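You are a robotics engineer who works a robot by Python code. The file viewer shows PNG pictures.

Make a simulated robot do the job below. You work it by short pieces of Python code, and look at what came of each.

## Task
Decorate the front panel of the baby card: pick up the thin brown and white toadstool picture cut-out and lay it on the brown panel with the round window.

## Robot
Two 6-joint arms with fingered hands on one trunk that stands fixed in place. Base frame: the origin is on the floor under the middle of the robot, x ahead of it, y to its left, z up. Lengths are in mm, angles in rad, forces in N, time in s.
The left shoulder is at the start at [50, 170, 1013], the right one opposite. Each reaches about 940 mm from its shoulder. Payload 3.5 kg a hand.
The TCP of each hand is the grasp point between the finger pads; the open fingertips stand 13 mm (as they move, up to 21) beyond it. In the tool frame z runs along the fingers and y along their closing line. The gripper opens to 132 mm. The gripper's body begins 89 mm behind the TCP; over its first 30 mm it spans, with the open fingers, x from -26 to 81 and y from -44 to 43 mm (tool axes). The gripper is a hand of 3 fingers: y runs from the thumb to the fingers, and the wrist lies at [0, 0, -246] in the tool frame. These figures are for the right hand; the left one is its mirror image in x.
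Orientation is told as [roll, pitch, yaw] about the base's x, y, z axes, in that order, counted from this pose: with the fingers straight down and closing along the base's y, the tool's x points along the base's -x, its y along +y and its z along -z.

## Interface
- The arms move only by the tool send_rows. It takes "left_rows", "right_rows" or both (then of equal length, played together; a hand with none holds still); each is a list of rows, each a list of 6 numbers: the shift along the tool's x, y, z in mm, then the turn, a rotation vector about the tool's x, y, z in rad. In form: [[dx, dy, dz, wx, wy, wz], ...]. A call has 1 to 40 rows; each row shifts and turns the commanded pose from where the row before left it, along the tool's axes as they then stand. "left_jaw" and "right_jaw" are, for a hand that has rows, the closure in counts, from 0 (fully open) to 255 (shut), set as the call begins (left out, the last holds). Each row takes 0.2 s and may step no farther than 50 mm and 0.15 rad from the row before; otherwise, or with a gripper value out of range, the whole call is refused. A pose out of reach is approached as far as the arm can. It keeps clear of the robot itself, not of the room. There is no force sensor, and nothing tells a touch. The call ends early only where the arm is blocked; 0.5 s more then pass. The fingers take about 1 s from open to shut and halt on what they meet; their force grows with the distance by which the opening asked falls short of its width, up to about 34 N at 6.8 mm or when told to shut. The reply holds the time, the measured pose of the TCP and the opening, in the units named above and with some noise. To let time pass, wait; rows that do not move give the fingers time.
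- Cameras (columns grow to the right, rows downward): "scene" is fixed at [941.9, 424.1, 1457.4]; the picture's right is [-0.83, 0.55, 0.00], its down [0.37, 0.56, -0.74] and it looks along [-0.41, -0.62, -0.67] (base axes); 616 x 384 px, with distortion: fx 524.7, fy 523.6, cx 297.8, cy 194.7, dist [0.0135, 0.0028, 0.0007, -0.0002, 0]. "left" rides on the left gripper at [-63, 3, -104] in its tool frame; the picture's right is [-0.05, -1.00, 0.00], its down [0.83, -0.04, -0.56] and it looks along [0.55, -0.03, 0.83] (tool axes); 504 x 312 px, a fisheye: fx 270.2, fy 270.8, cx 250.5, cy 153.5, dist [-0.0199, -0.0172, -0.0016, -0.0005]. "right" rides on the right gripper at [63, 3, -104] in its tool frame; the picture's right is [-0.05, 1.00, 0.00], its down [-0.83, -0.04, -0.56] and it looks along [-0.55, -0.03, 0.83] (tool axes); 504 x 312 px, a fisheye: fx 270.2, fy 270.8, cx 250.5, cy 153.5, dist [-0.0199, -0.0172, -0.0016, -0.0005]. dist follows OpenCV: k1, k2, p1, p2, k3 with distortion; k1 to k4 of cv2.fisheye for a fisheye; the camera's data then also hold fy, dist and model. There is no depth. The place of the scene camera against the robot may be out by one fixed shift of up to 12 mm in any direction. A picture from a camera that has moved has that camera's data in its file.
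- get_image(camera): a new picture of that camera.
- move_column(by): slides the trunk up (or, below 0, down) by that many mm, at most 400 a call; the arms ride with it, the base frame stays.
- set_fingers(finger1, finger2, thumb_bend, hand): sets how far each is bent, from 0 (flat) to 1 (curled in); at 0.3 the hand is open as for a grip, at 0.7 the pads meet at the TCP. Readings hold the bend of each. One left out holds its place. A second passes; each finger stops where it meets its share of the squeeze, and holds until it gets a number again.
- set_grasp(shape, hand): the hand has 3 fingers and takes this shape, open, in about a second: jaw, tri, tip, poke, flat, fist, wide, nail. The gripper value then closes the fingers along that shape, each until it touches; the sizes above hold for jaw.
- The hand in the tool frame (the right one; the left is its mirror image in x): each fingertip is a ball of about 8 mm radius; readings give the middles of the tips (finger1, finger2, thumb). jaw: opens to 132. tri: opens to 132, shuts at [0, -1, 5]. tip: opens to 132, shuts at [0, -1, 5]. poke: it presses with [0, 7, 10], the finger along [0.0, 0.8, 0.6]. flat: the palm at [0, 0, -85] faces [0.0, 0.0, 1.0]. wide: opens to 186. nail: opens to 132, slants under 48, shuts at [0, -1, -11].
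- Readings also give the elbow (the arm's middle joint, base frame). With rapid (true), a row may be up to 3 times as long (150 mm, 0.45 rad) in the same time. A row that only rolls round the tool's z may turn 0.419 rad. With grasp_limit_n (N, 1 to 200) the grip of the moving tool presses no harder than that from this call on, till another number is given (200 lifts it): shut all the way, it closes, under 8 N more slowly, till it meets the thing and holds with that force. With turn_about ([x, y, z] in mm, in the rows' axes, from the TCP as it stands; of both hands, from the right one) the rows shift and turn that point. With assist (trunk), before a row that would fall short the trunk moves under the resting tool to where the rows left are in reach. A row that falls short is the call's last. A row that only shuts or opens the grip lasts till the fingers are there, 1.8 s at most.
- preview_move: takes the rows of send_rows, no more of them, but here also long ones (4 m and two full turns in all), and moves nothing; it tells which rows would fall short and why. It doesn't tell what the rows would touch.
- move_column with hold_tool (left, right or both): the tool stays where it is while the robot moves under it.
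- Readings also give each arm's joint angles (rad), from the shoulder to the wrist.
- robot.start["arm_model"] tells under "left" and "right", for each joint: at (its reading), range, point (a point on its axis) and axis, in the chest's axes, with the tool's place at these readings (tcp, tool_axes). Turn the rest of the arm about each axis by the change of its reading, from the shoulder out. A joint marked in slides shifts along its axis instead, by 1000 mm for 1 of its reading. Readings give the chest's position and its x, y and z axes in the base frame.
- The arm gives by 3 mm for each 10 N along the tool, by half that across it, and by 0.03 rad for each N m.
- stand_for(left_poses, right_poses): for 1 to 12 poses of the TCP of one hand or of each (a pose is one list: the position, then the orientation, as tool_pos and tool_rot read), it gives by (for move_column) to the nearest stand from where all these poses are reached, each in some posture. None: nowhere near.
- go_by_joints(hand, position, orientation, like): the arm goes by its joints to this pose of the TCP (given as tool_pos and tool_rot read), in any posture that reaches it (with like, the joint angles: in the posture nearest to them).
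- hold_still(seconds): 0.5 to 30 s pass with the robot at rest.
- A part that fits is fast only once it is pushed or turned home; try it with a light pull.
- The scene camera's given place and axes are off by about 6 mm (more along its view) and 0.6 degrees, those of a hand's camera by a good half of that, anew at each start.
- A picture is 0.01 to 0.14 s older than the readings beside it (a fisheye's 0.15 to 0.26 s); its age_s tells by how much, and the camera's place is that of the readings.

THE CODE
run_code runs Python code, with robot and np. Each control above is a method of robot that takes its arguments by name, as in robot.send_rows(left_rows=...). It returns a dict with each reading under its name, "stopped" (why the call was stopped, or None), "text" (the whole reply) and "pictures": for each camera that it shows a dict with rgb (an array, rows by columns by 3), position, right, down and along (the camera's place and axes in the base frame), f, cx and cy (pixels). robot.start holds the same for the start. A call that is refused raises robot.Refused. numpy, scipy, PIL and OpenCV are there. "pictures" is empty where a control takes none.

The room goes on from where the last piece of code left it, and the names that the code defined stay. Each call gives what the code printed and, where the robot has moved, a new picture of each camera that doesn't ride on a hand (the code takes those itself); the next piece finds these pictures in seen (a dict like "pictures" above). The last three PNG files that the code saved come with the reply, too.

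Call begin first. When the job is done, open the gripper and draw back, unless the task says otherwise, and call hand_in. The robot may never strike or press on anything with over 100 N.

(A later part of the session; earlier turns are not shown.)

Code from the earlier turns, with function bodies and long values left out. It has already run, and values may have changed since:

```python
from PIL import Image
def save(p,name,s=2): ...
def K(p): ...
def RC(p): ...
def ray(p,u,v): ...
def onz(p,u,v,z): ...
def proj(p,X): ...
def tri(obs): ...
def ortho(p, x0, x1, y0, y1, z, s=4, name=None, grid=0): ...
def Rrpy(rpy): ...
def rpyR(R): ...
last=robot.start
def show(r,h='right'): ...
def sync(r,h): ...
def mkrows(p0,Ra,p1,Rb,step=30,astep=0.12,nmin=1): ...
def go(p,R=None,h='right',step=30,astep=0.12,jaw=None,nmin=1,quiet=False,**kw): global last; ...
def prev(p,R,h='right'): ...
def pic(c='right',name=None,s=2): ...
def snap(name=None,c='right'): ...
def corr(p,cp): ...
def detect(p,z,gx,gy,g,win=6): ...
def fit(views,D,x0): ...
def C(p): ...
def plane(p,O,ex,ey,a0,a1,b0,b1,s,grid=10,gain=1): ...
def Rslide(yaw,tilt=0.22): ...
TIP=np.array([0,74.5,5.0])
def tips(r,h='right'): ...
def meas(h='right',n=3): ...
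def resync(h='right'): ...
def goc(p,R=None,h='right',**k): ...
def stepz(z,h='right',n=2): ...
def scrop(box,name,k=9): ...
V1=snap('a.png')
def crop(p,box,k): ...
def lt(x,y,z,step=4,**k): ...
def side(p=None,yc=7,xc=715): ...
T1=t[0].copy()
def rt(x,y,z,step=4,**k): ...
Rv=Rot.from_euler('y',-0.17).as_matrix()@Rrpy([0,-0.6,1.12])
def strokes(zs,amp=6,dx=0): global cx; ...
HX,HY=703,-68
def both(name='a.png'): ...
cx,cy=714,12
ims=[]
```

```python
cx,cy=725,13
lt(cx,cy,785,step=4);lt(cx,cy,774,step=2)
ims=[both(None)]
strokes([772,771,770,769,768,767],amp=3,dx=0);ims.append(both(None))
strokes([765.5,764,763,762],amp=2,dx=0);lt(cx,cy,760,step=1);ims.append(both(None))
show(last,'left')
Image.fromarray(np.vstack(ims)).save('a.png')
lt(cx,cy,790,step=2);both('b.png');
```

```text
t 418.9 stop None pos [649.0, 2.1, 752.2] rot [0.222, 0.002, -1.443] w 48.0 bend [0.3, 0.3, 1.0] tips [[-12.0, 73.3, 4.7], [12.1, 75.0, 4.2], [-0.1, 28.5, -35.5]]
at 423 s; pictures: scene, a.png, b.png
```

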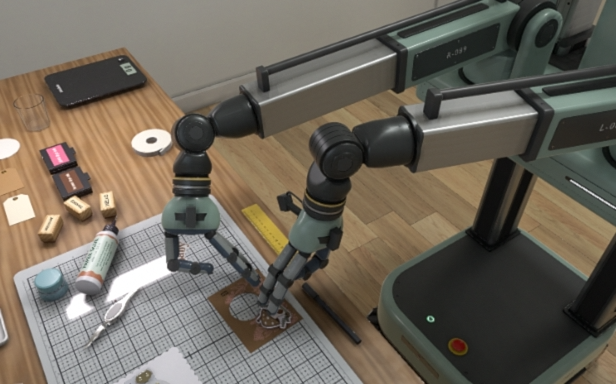

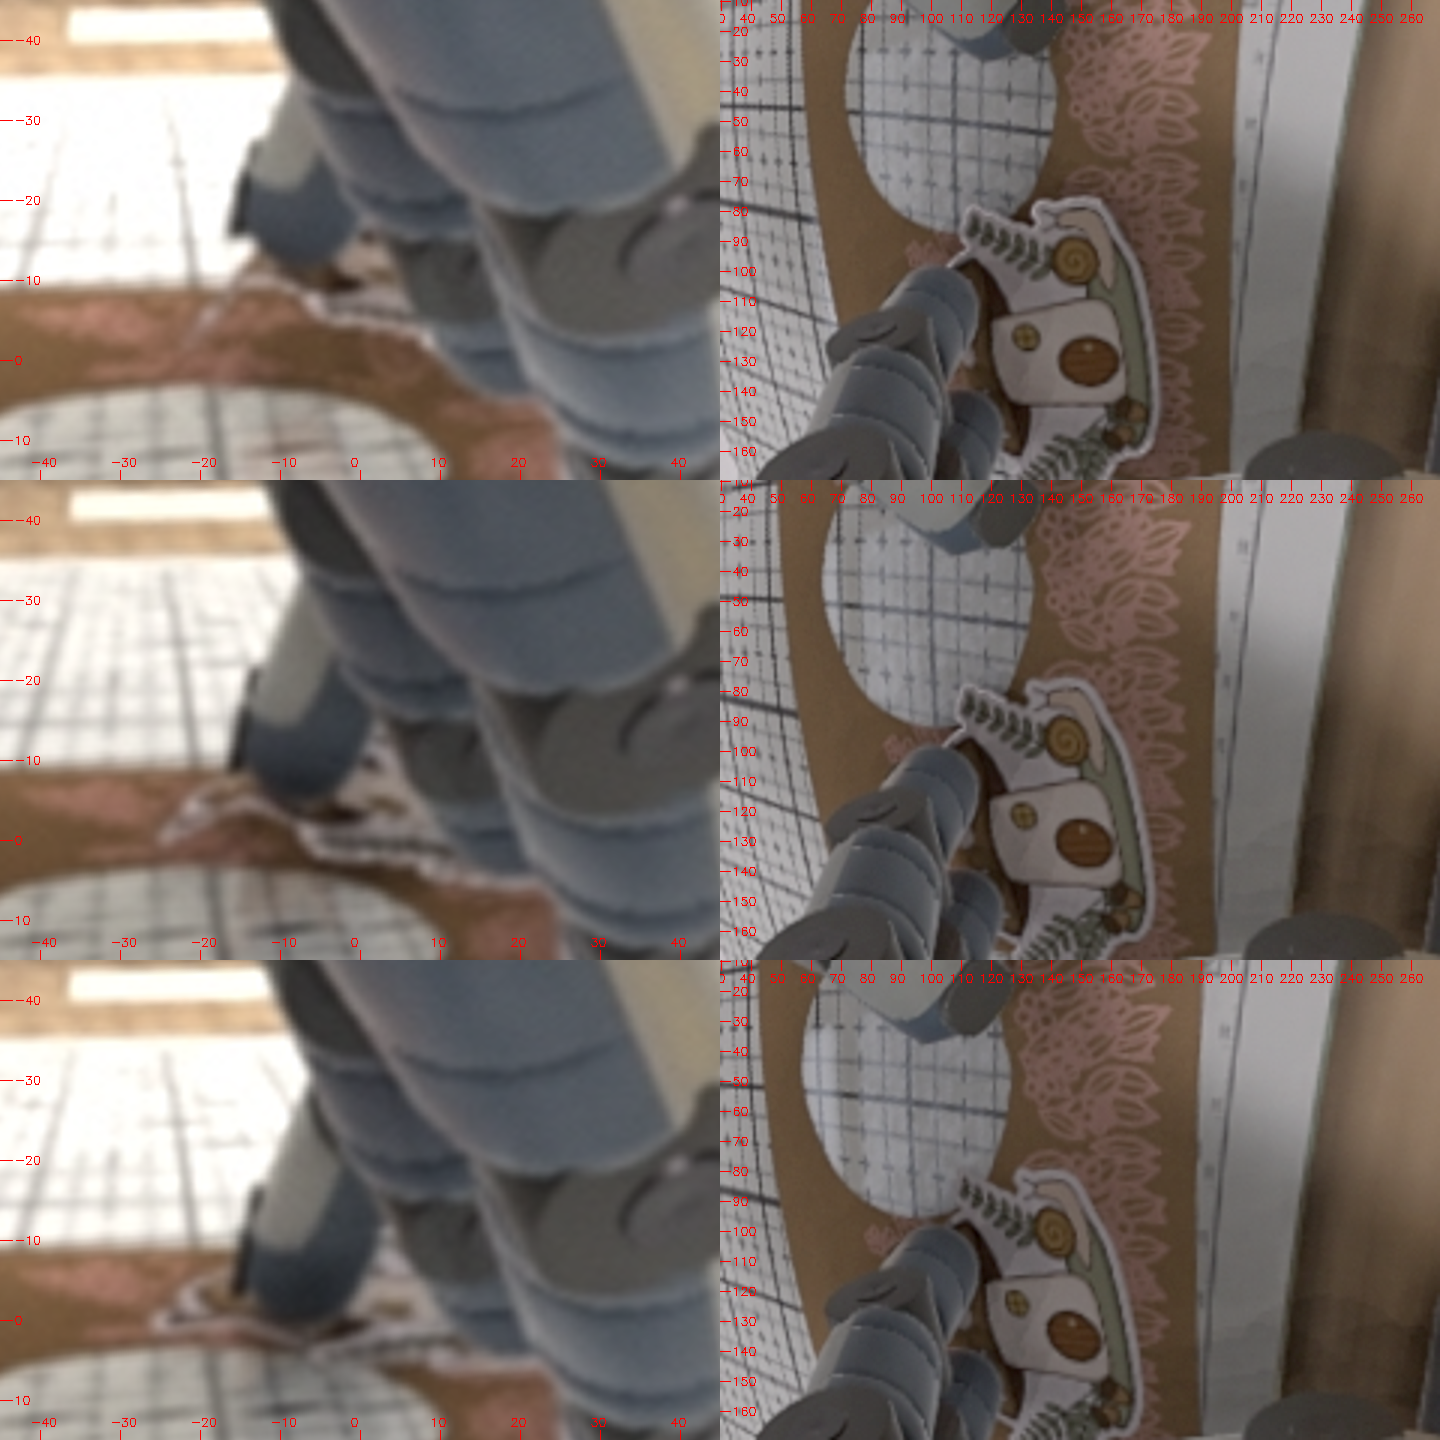

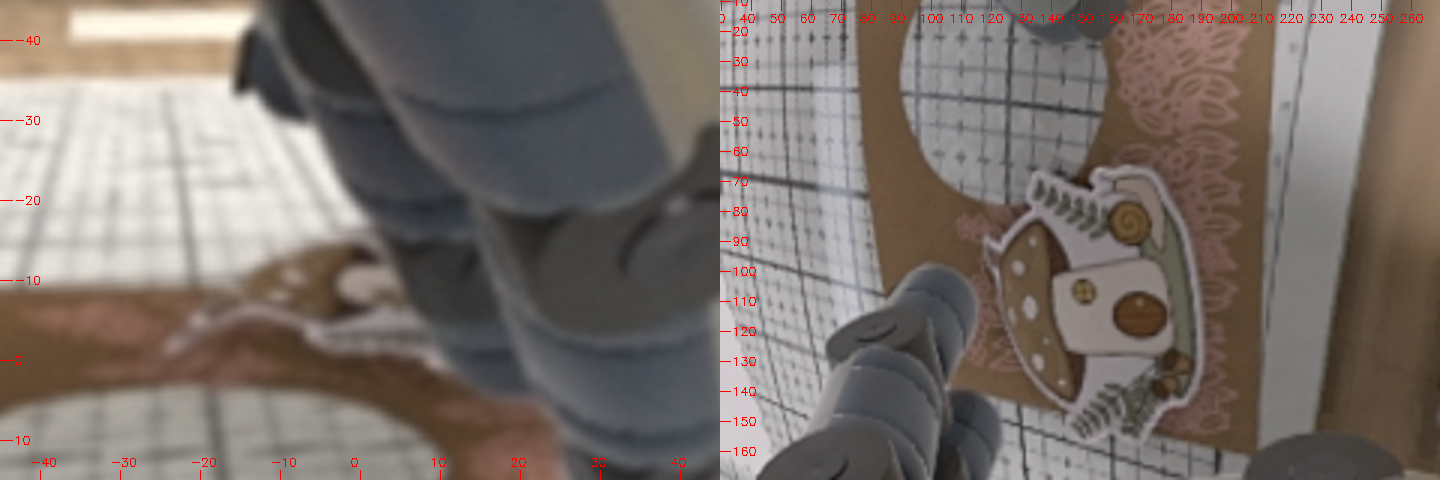

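```python
ims=[]
for x_,y_ in [(733.5,13),(711,11)]:
    cx,cy=x_,y_
    lt(cx,cy,778,step=4);lt(cx,cy,771,step=2)
    strokes([768,766,764,762],amp=2,dx=0);lt(cx,cy,759.5,step=1);ims.append(both(None))
    lt(cx,cy,778,step=2)
lt(cx,cy,800,step=5);ims.append(both(None))
Image.fromarray(np.vstack(ims)).save('a.png')
```

```text
at 446 s; pictures: scene, a.png
```

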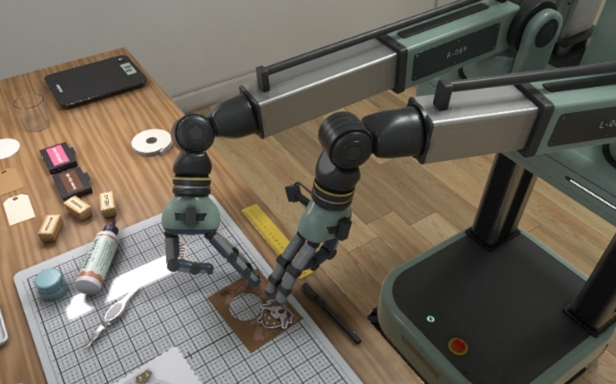

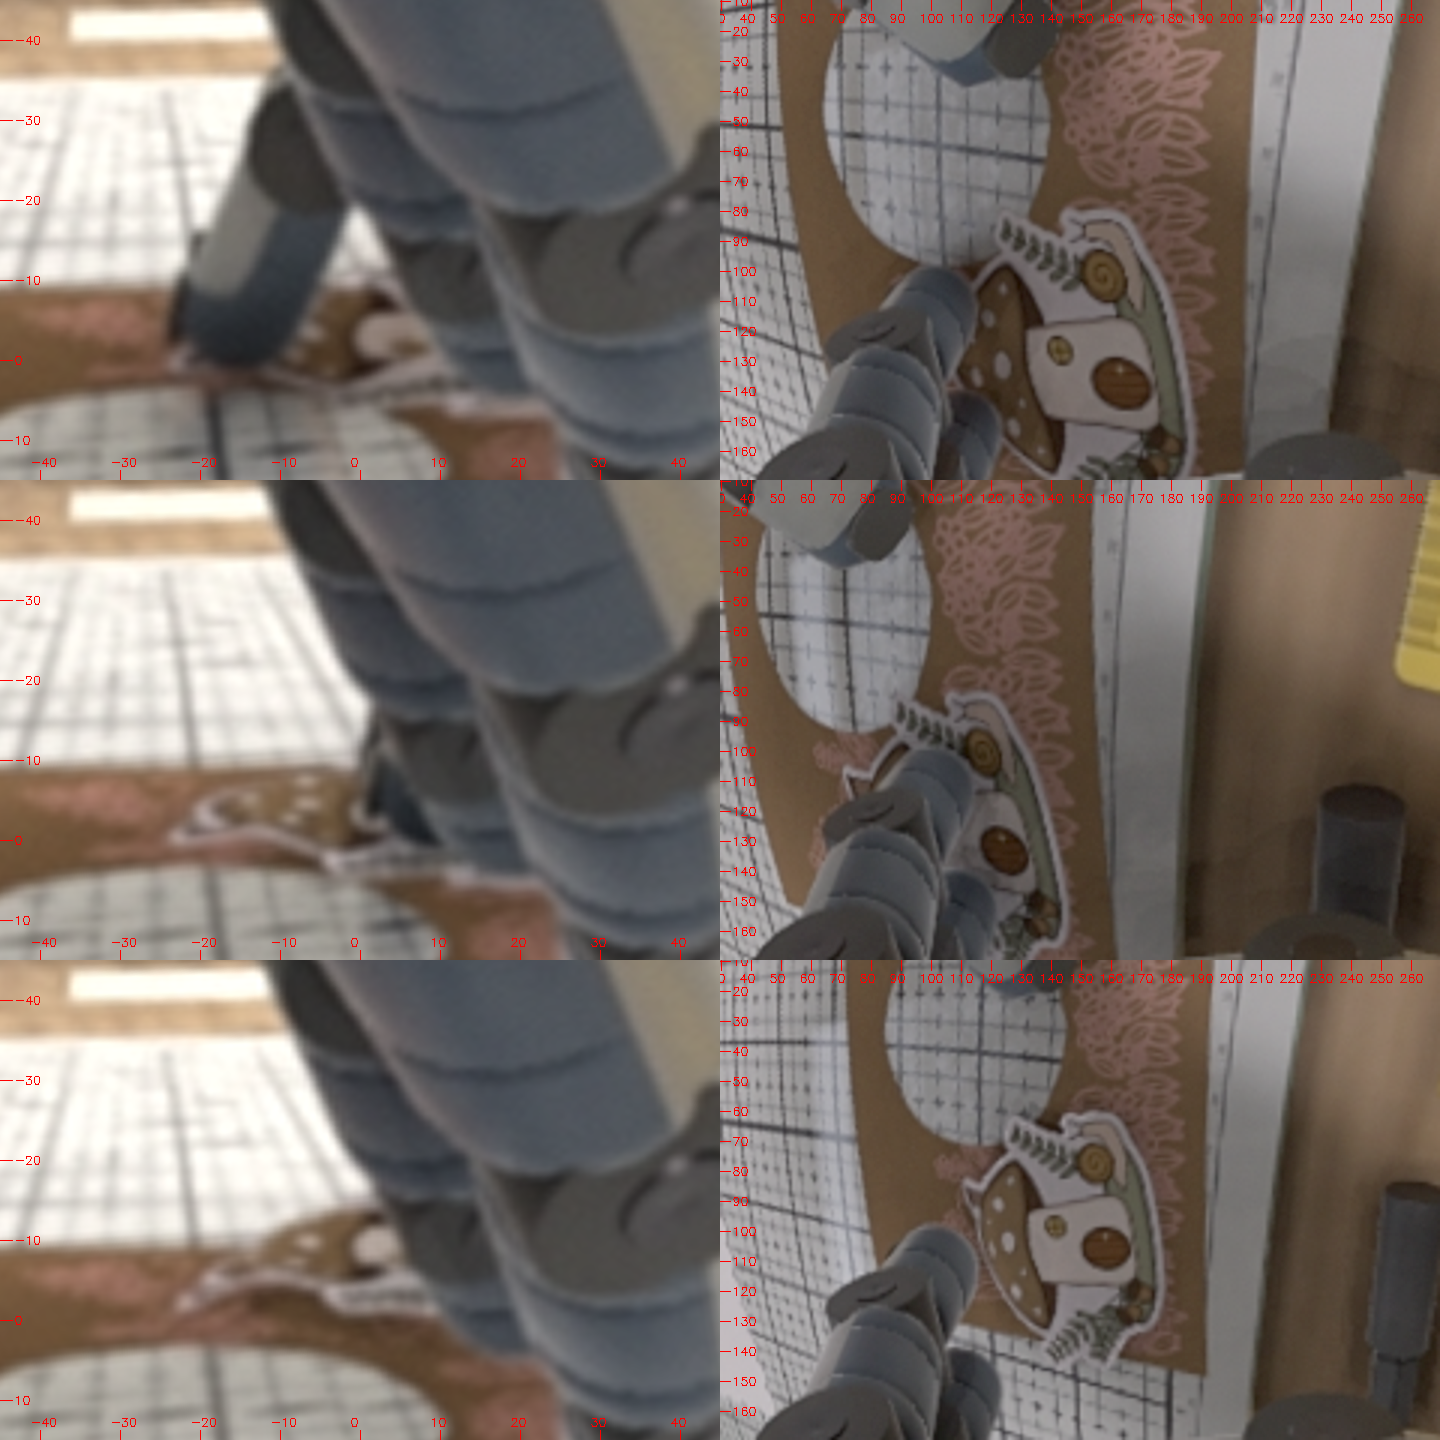

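```python
lt(700,30,850,step=15);lt(650,200,900,step=25)
rt(HX,HY,768,step=2);rt(HX,HY,800,step=8)
r=robot.set_grasp(shape='jaw',hand='right');robot.hold_still(seconds=1);resync('right')
Rv3=Rrpy([0,-0.75,1.22])
cam=np.array([728,-125,822.]);Pv3=cam-Rv3@np.array([63,3,-104]);print(Pv3)
t1=prev(Pv3+[0,-10,25],Rv3);t2=prev(Pv3,Rv3);print(t1,t2)
```

```text
[771.0193245  -16.16868069 788.84759952]
every row is in reach
right fingertips at the last pose, as now bent (base frame): [[698.0, -6.0, 802.0], [705.0, 11.0, 817.0], [840.0, -50.0, 811.0]] every row is in reach
right fingertips at the last pose, as now bent (base frame): [[698.0, 4.0, 777.0], [705.0, 21.0, 792.0], [840.0, -40.0, 786.0]]
at 456 s; pictures: scene
```

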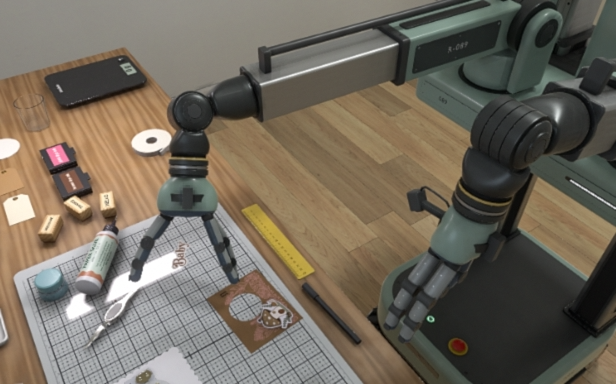

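```python
r=robot.set_grasp(shape='wide',hand='right')
go(Pv3+[-5,-10,25],Rv3,step=15,quiet=True)
go(Pv3+[-5,0,-8],Rv3,step=8)
W1=snap('b.png');
Image.fromarray(plane(C(W1),np.array([713,13,756.5]),np.array([-0.993,-0.12,0]),np.array([0,0,-1.]),-40,40,-25,20,16,grid=5)).save('a.png')
resync('right')
go(Pv3+[-5,0,35],Rv3,step=10,quiet=True)
go([712,40,800],[0,0,1.4],step=15);W2=snap()
go([712,20,800],[0,0,0],step=15);W3=snap()
Image.fromarray(np.hstack([ortho(C(W),660,790,-60,60,756.8,s=6,grid=10) for W in (W2,W3)])).save('c.png')
```

```text
t 460.0 stop None pos [763.9, -17.3, 781.5] rot [0.001, -0.75, 1.217] w 186.0 bend [0.01, 0.04, 0.0] tips [[11.7, 103.2, -13.1], [-12.8, 97.9, -8.3], [-0.2, -102.5, -14.6]]
t 465.4 stop None pos [712.9, 41.1, 800.3] rot [-0.003, 0.0, 1.397] w 186.0 bend [0.01, 0.04, 0.0] tips [[11.7, 103.2, -13.1], [-12.8, 97.9, -8.3], [-0.2, -102.5, -14.6]]
t 468.9 stop None pos [712.3, 21.6, 798.6] rot [0.002, -0.001, -0.001] w 186.0 bend [0.01, 0.04, 0.0] tips [[11.7, 103.2, -13.1], [-12.8, 97.9, -8.3], [-0.2, -102.5, -14.6]]
at 470 s; pictures: scene, b.png, a.png, c.png
```

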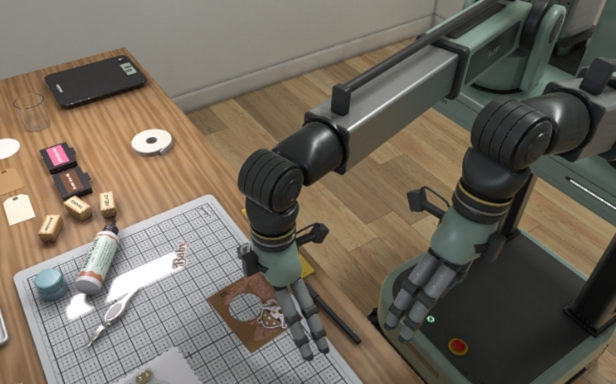

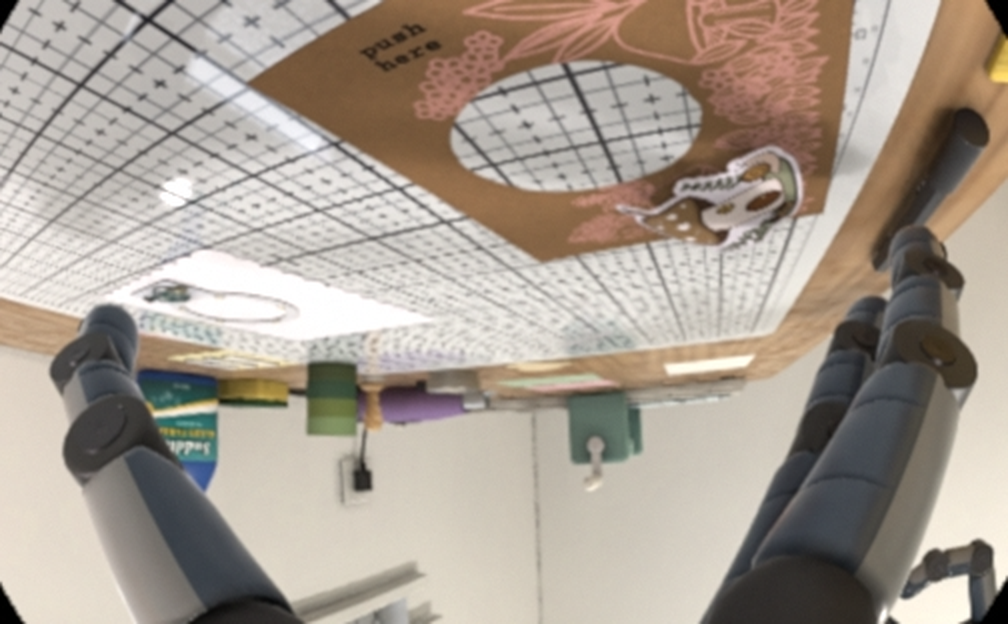

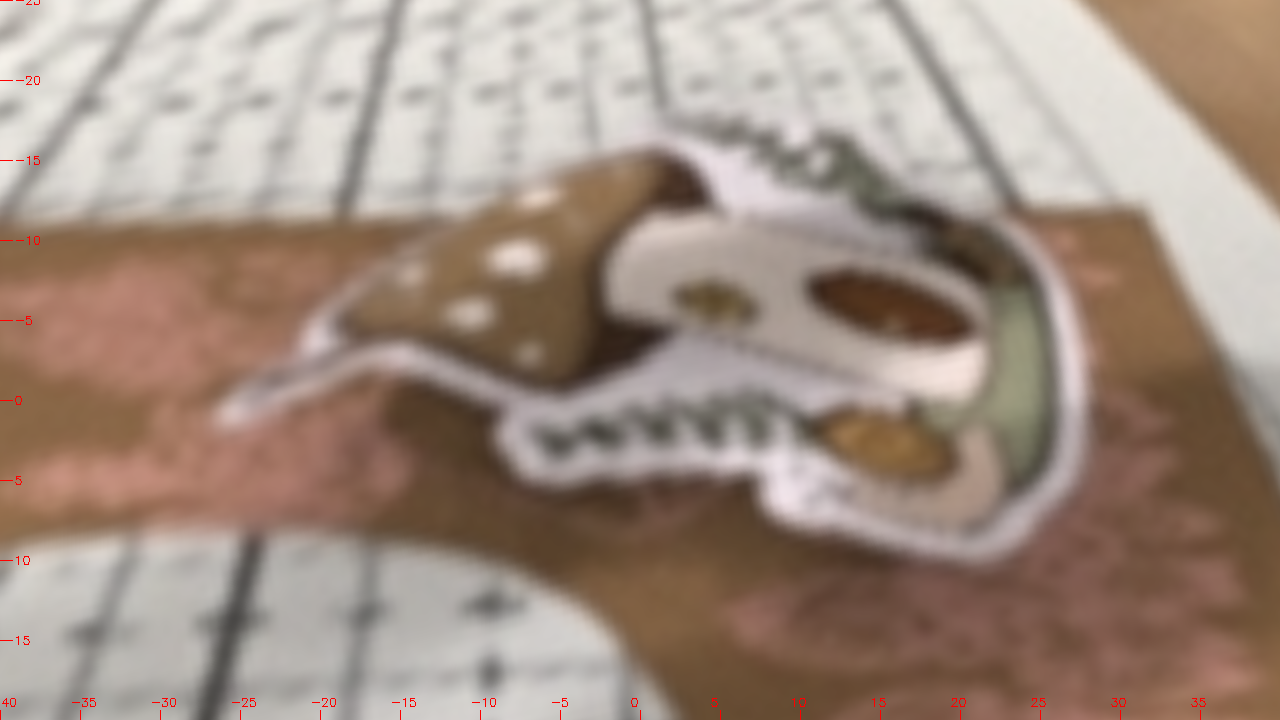

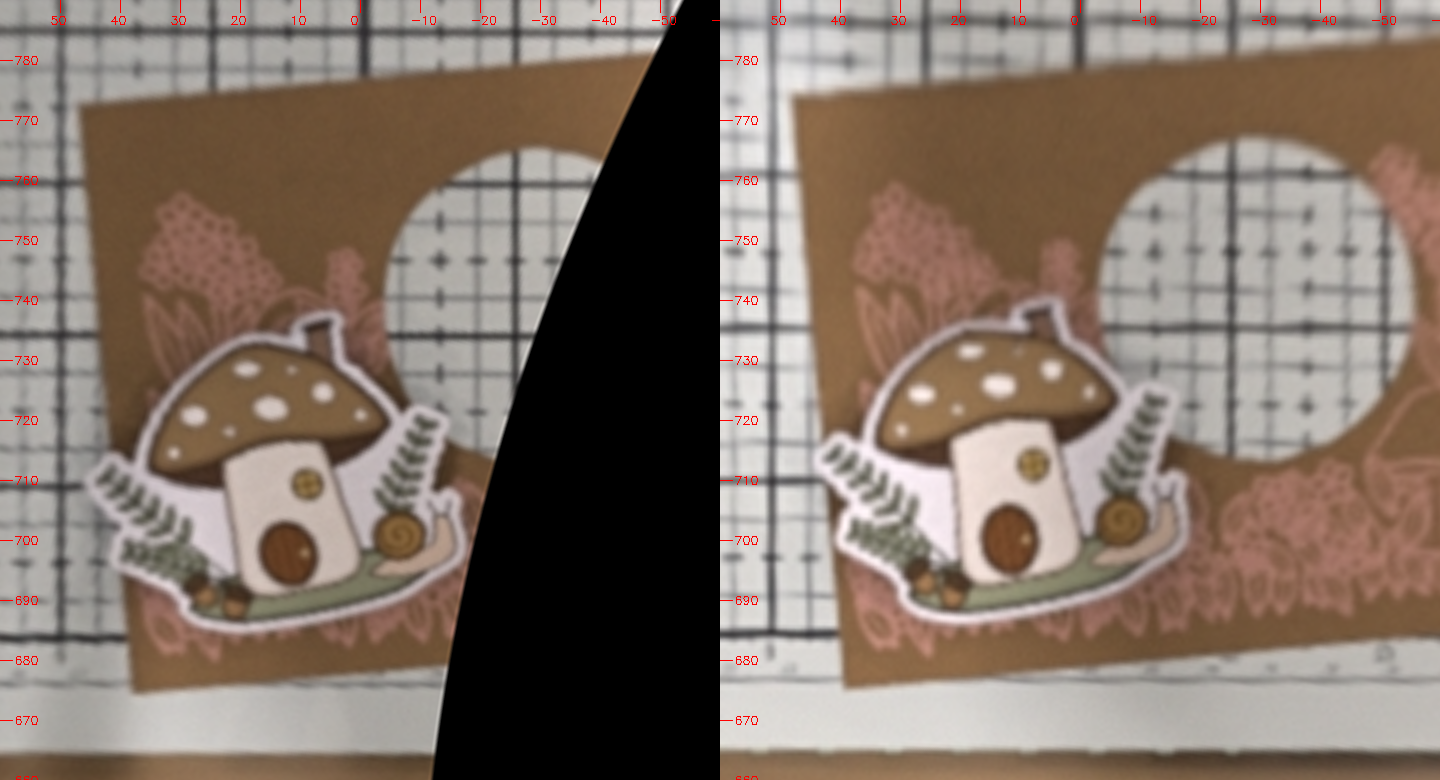

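```python
Rq=Rrpy([0,-0.75,0])
t1=prev([665,-60,815],Rq);t2=prev([665,-60,783],Rq);print(t1,t2)
assert 'every row' in t1 and 'every row' in t2
go([690,-20,825],[0,0,0],quiet=True)
go([665,-60,815],Rq,quiet=True)
go([665,-60,783],Rq,step=8)
W4=snap('b.png')
Image.fromarray(plane(C(W4),np.array([665.5,-40,756.5]),np.array([0,-1.,0]),np.array([0,0,-1.]),-70,20,-20,25,14,grid=5)).save('a.png')
ortho(C(V1),590,700,-70,70,760,s=6,grid=10,name='c.png');
```

```text
every row is in reach
right fingertips at the last pose, as now bent (base frame): [[648.0, 44.0, 816.0], [669.0, 39.0, 829.0], [655.0, -161.0, 825.0]] every row is in reach
right fingertips at the last pose, as now bent (base frame): [[648.0, 44.0, 784.0], [669.0, 39.0, 797.0], [655.0, -161.0, 793.0]]
t 473.7 stop None pos [666.7, -56.9, 783.0] rot [0.0, -0.751, 0.001] w 186.0 bend [0.01, 0.04, 0.0] tips [[11.7, 103.2, -13.1], [-12.8, 97.9, -8.3], [-0.2, -102.5, -14.6]]
at 474 s; pictures: scene, b.png, a.png, c.png
```

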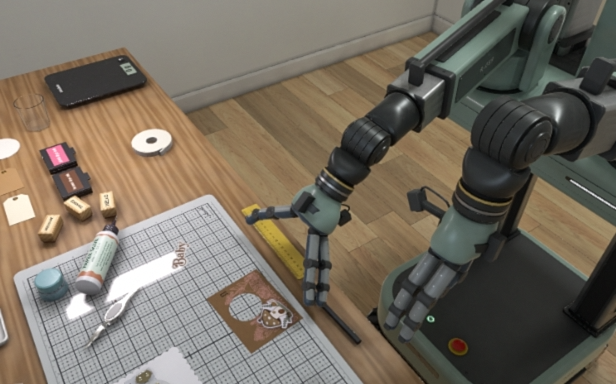

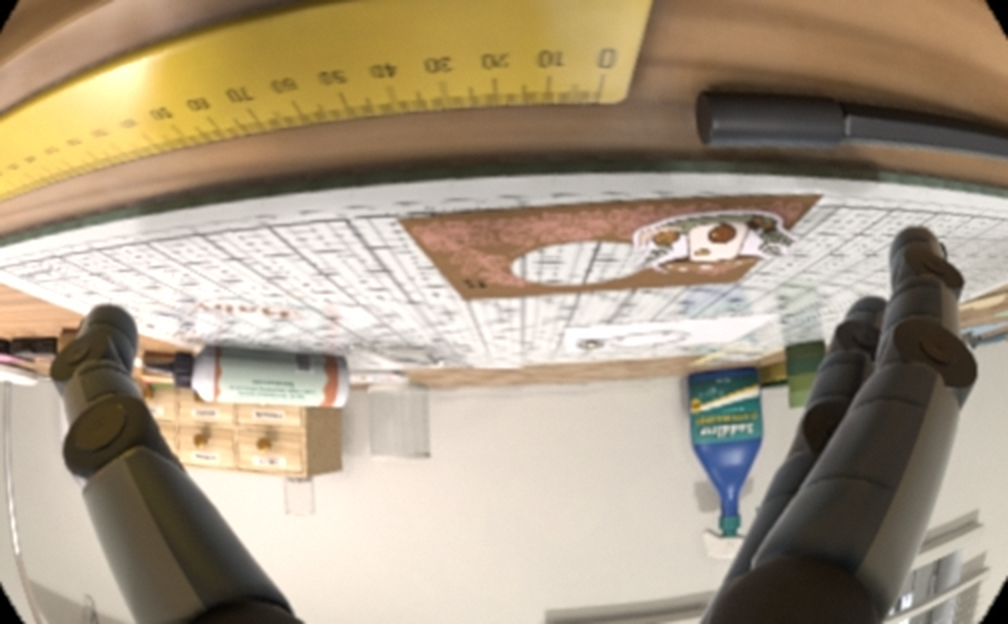

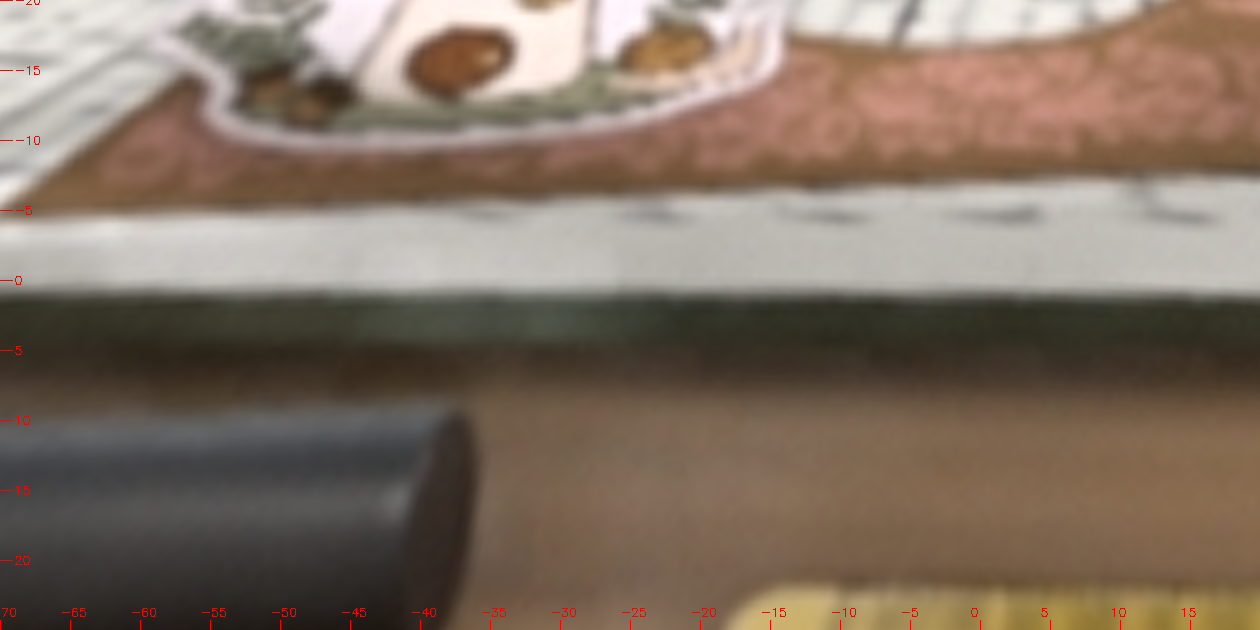

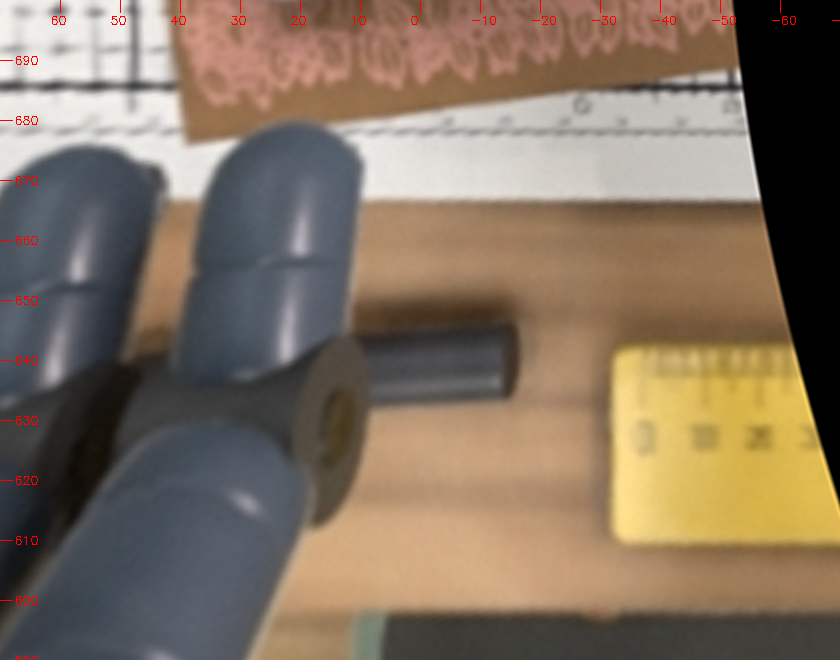

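```python
go([665,-60,830],Rq,step=15,quiet=True)
go([700,-100,850],[0,-0.2,0.6],quiet=True)
r=robot.set_fingers(finger1=0.0,finger2=0.0,thumb_bend=1.0,hand='right');robot.hold_still(seconds=2.5)
HX,HY=703,-68
tt=prev(np.array([HX,HY,810])-Rv@T1,Rv);print(tt);assert 'every row' in tt
rt(HX,HY,810,step=20)
goc(np.array([HX,HY,772])-Rv@T1,Rv,step=8)
RsL=Rslide(-np.pi/2+0.18)
lt(700,100,880,step=25);lt(712.5,12.5,810,step=15)
goc(np.array([712.5,12.5,778])-RsL@TIP,RsL,'left',step=8)
both('a.png');
```

```text
every row is in reach
right fingertips at the last pose, as now bent (base frame): [[704.0, -67.0, 809.0], [709.0, -49.0, 825.0], [845.0, -108.0, 819.0]]
at [804.6 -97.8 784.4] [-0.195 -0.665  1.238] tips [[705.4, -69.2, 772.0], [710.4, -51.1, 787.4], [767.9, -101.9, 804.5]] w 63.4
at [6.394e+02 3.000e-01 7.671e+02] [ 0.218  0.004 -1.394] tips [[713.9, 1.7, 777.7], [709.6, 24.5, 778.3], [659.3, 3.6, 807.9]] w 48.2
at 498 s; pictures: scene, a.png
```

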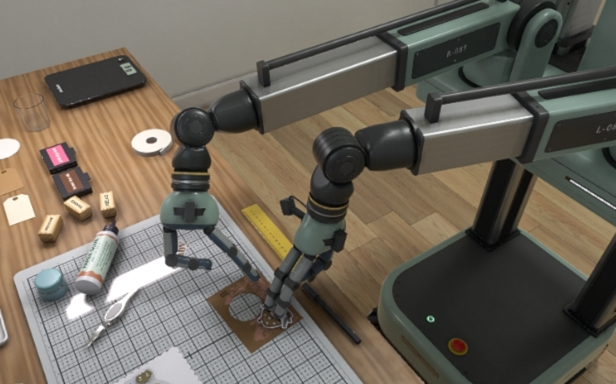

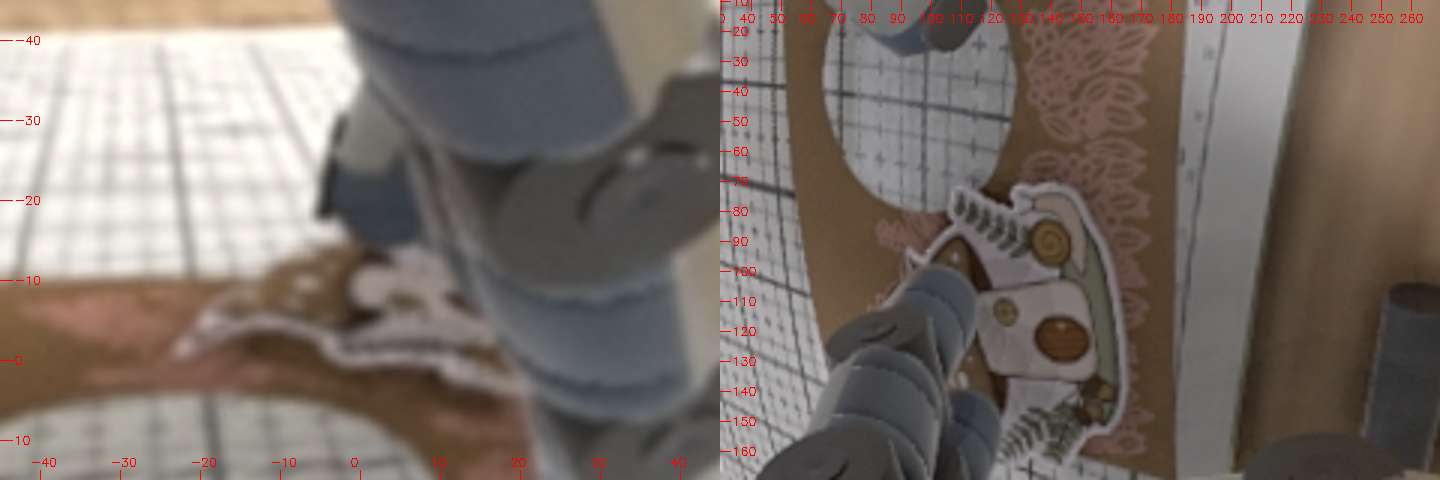

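```python
rt(HX,HY,764,step=2);rt(HX,HY,759.5,step=1)
lt(712.5,12.5,771,step=2);lt(712.5,12.5,767,step=1)
RsL=Rslide(-np.pi/2+0.09)
lt(710.5,7.8,766.5,step=1,astep=0.015)
i1=both(None)
lt(710.5,7.8,759,step=1)
robot.hold_still(seconds=30);show(last,'left')
i2=both(None)
lt(710.5,7.8,780,step=2);lt(710.5,7.8,800,step=5)
i3=both(None)
Image.fromarray(np.vstack([i1,i2,i3])).save('a.png')
```

```text
t 506.8 stop None pos [636.8, 1.7, 750.5] rot [0.234, -0.001, -1.482] w 48.0 bend [0.29, 0.29, 1.0] tips [[-11.8, 74.7, 4.4], [12.6, 74.9, 5.0], [-0.1, 28.5, -35.5]]
at 542 s; pictures: scene, a.png
```

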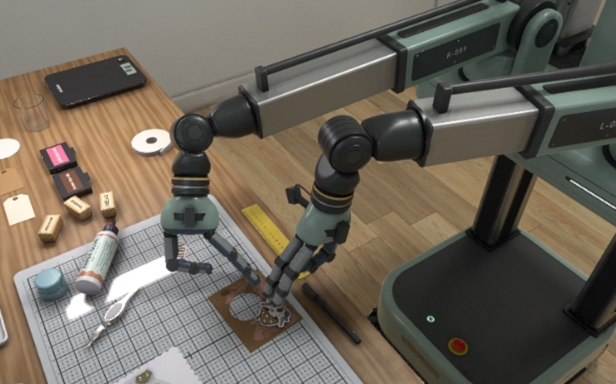

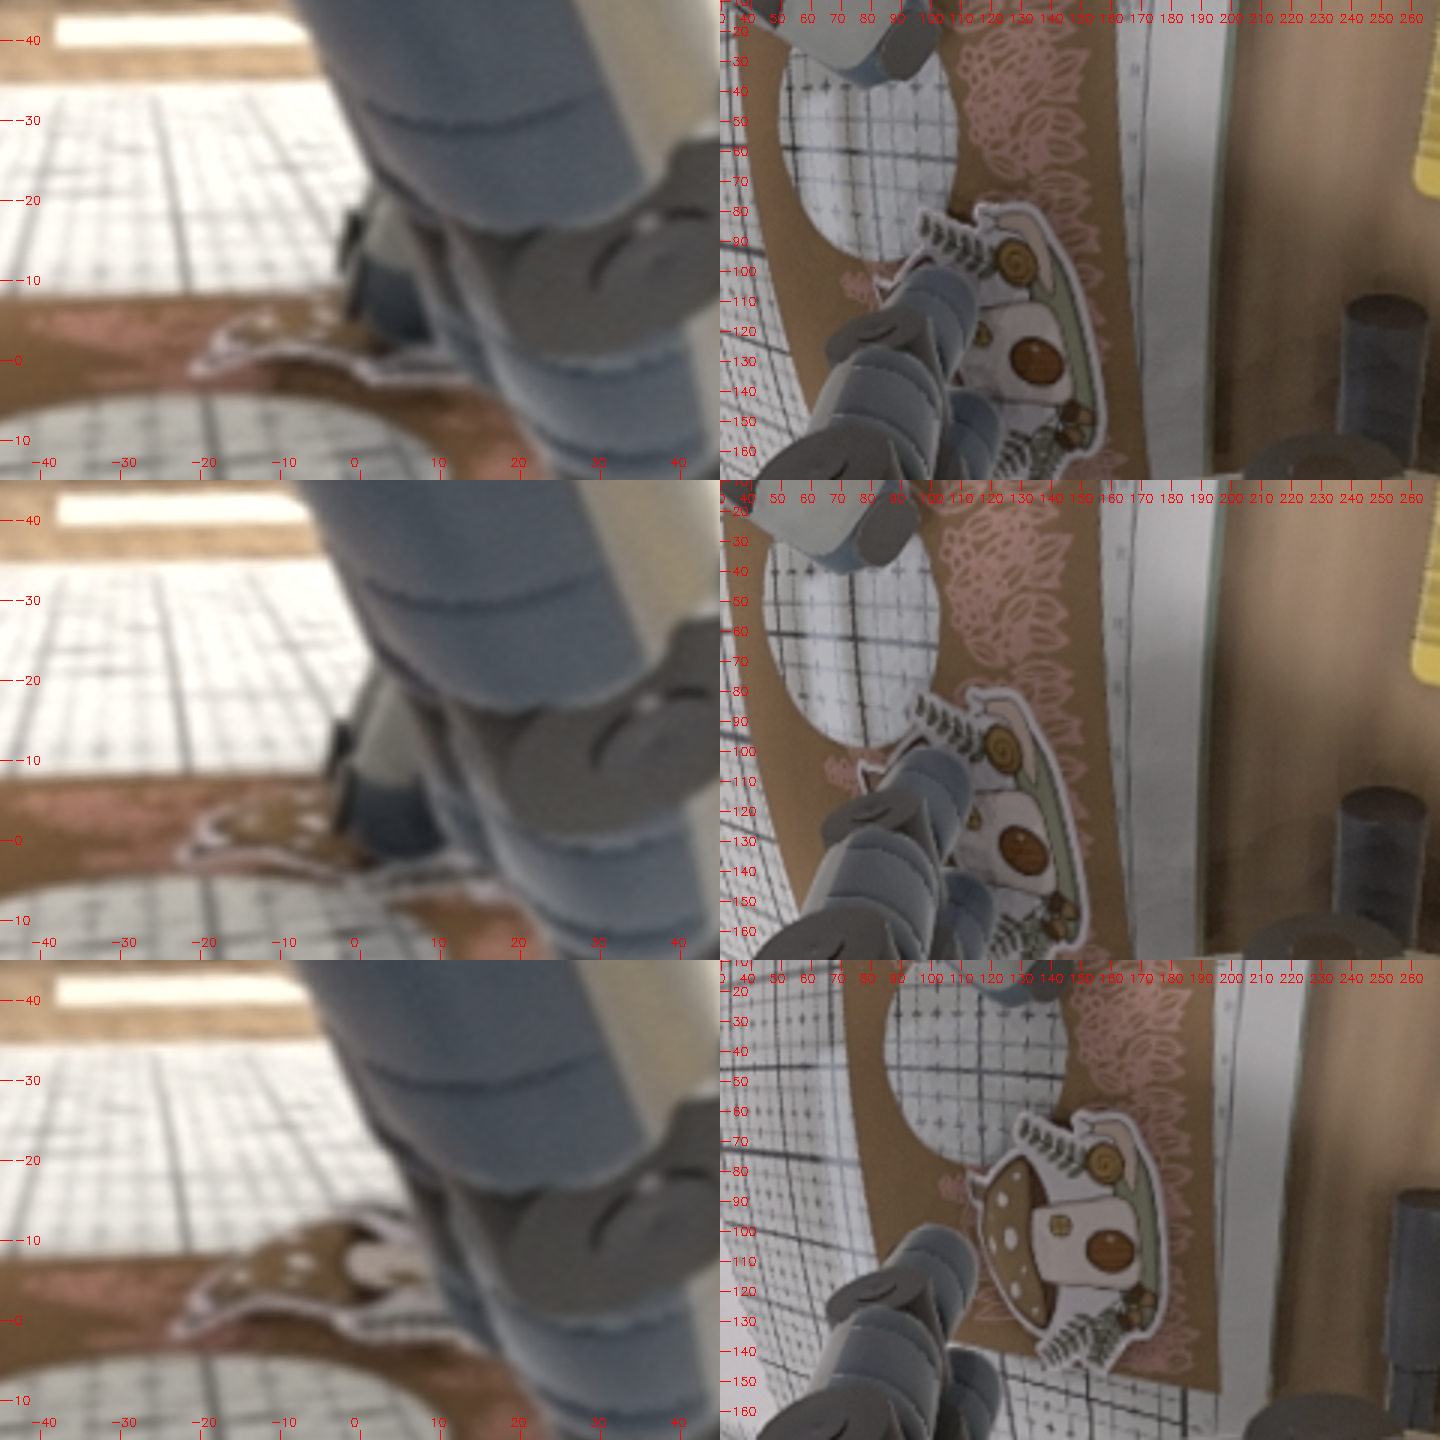

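```python
rt(HX,HY,768,step=2);rt(HX,HY,810,step=8)
resync('right')
RvO=Rrpy([0,-0.6,1.1])
camO=np.array([675,-265,845.]);PvO=camO-RvO@np.array([63,3,-104]);print(PvO)
t1=prev(PvO+[0,0,30],RvO);t2=prev(PvO,RvO);print(t1,t2)
lt(745,20,830,step=10)
q=snap('a.png','left')
ortho(q,650,820,-100,70,756.8,s=5,grid=10,name='b.png');
```

```text
[ 727.89531335 -167.68723545  794.73757187]
every row is in reach
right fingertips at the last pose, as now bent (base frame): [[625.0, -135.0, 830.0], [634.0, -117.0, 843.0], [693.0, -170.0, 851.0]] every row is in reach
right fingertips at the last pose, as now bent (base frame): [[625.0, -135.0, 800.0], [634.0, -117.0, 813.0], [693.0, -170.0, 821.0]]
at 549 s; pictures: scene, a.png, b.png
```

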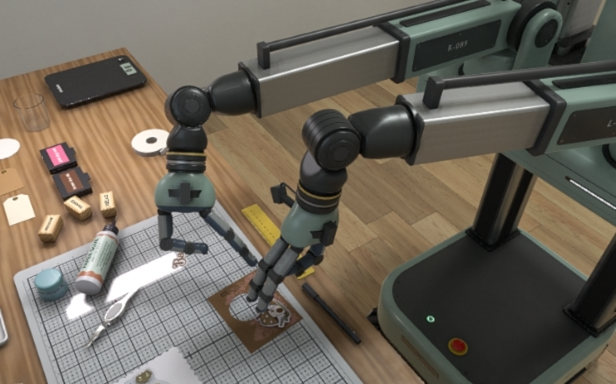

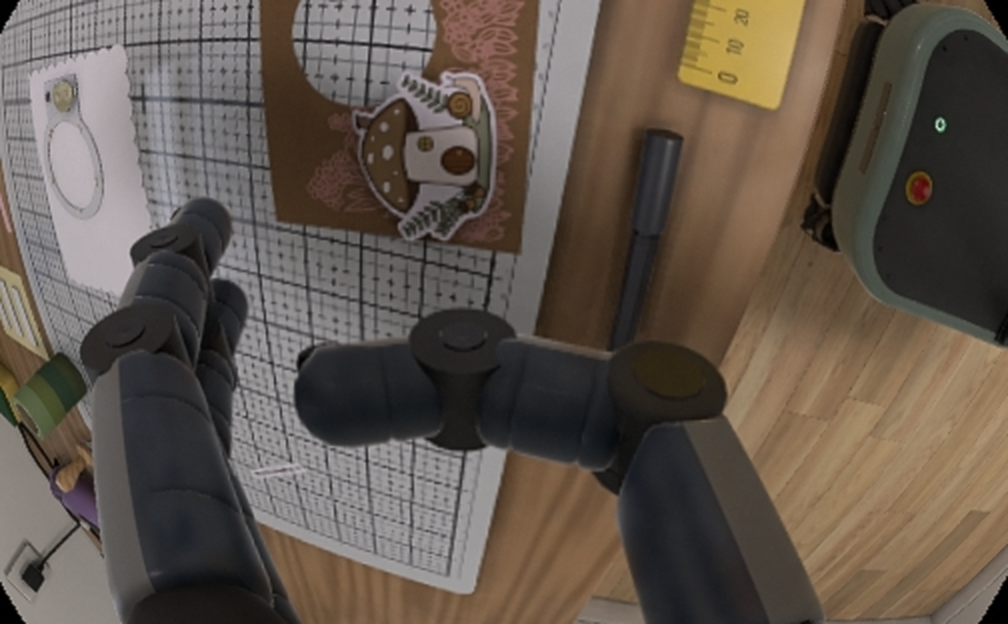

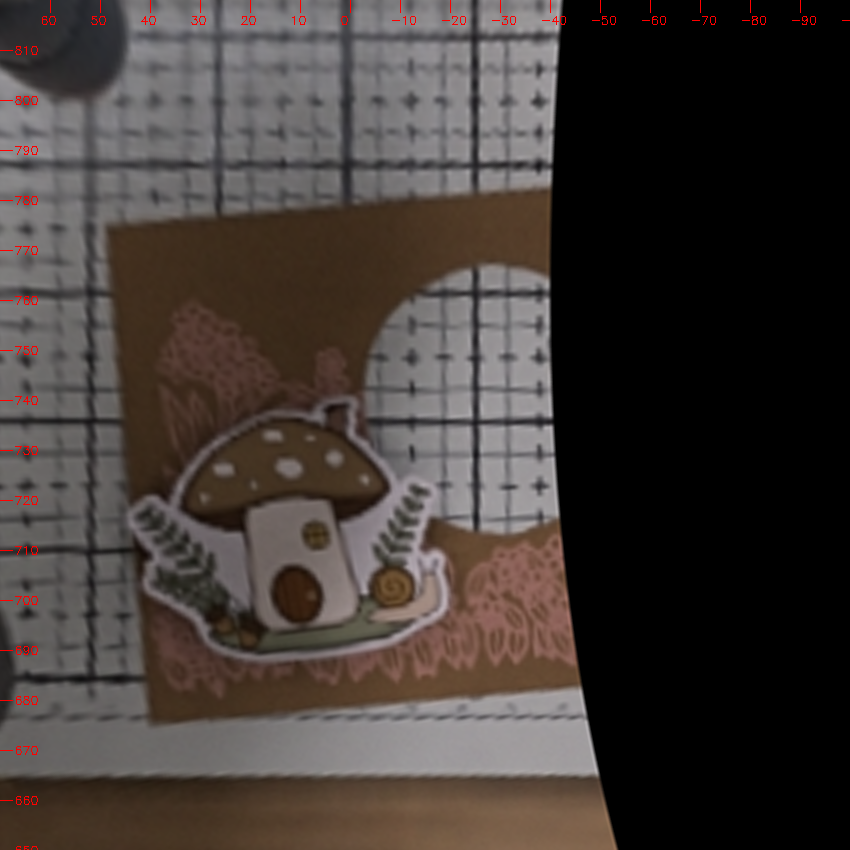

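```python
PvO=PvO+[0,-25,0]
assert 'every row' in prev(PvO+[0,0,30],RvO) and 'every row' in prev(PvO,RvO)
go(PvO+[0,0,35],RvO,step=20,quiet=True);go(PvO,RvO,step=10)
RsL=Rslide(-np.pi/2+0.088)
goc(np.array([760,20,774])-RsL@TIP,RsL,'left',step=10)
lt(760,20,766,step=2);lt(760,20,761.5,step=1);show(last,'left')
RsL=Rslide(-np.pi/2)
lt(750,-50,761.5,step=3)
q=snap('a.png','left')
ortho(q,620,790,-150,20,756.8,s=5,grid=10,name='b.png');
```

```text
t 551.7 stop None pos [726.6, -190.8, 795.4] rot [0.005, -0.603, 1.098] w 63.5 bend [0.0, 0.0, 1.0] tips [[12.3, 104.0, -15.1], [-12.3, 103.5, -14.4], [0.8, 28.2, -31.8]]
at [688.3  14.  762.5] [ 2.210e-01 -1.000e-03 -1.488e+00] tips [[762.9, 8.0, 773.8], [760.1, 31.7, 774.3], [708.3, 15.6, 803.4]] w 48.1
t 559.9 stop None pos [689.2, 14.4, 752.0] rot [0.228, 0.0, -1.49] w 48.0 bend [0.29, 0.29, 1.0] tips [[-12.7, 74.7, 5.2], [12.4, 74.7, 4.9], [-0.1, 28.5, -35.5]]
at 566 s; pictures: scene, a.png, b.png
```

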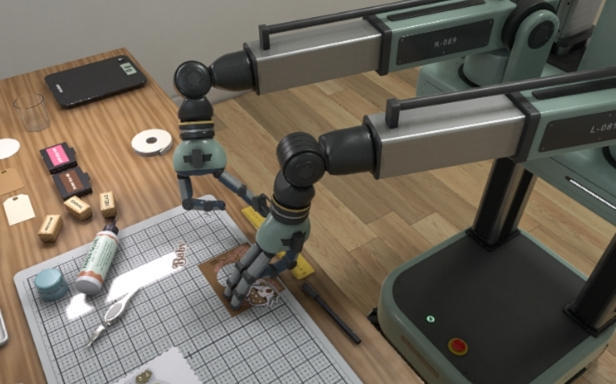

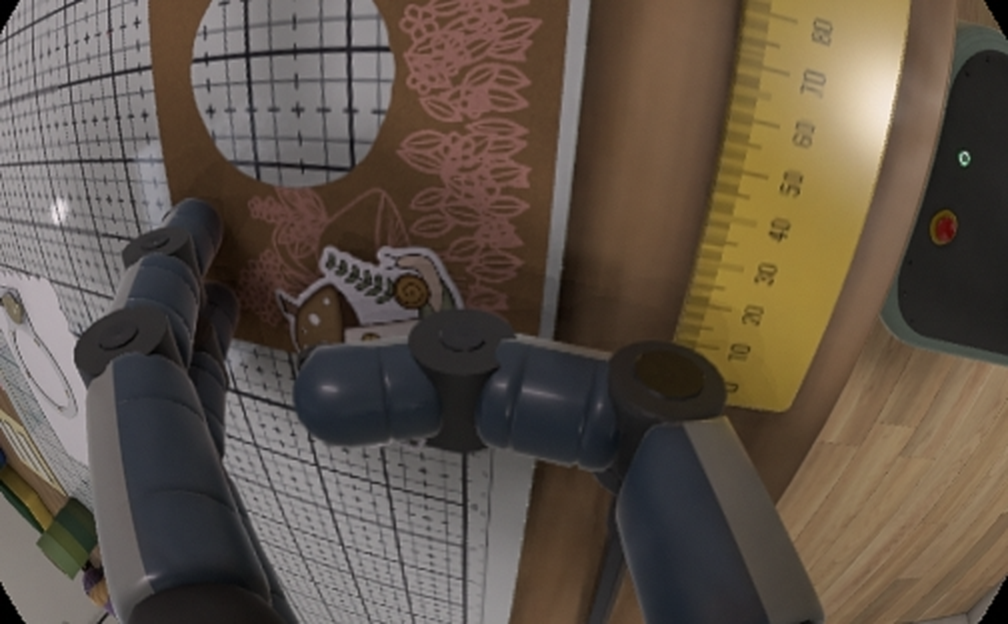

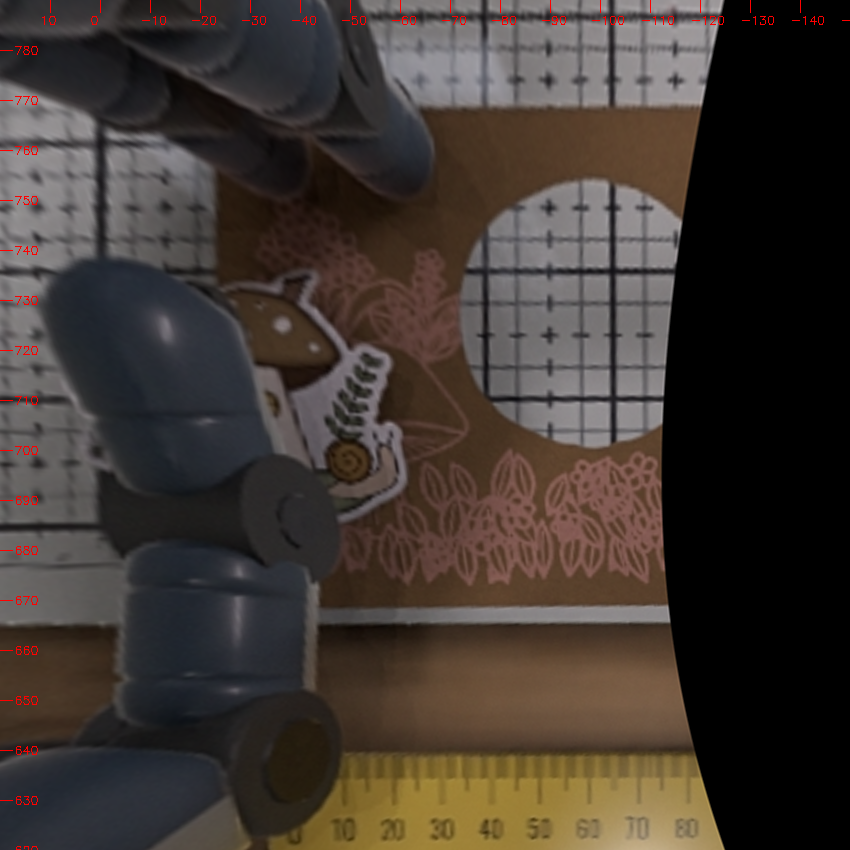

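```python
lt(750,-50,770,step=2);lt(750,-20,830,step=10)
q=snap('a.png','left')
ortho(q,620,790,-130,40,756.8,s=5,grid=10,name='b.png');
p=pic('right','c.png')
```

```text
at 569 s; pictures: scene, a.png, b.png, c.png
```

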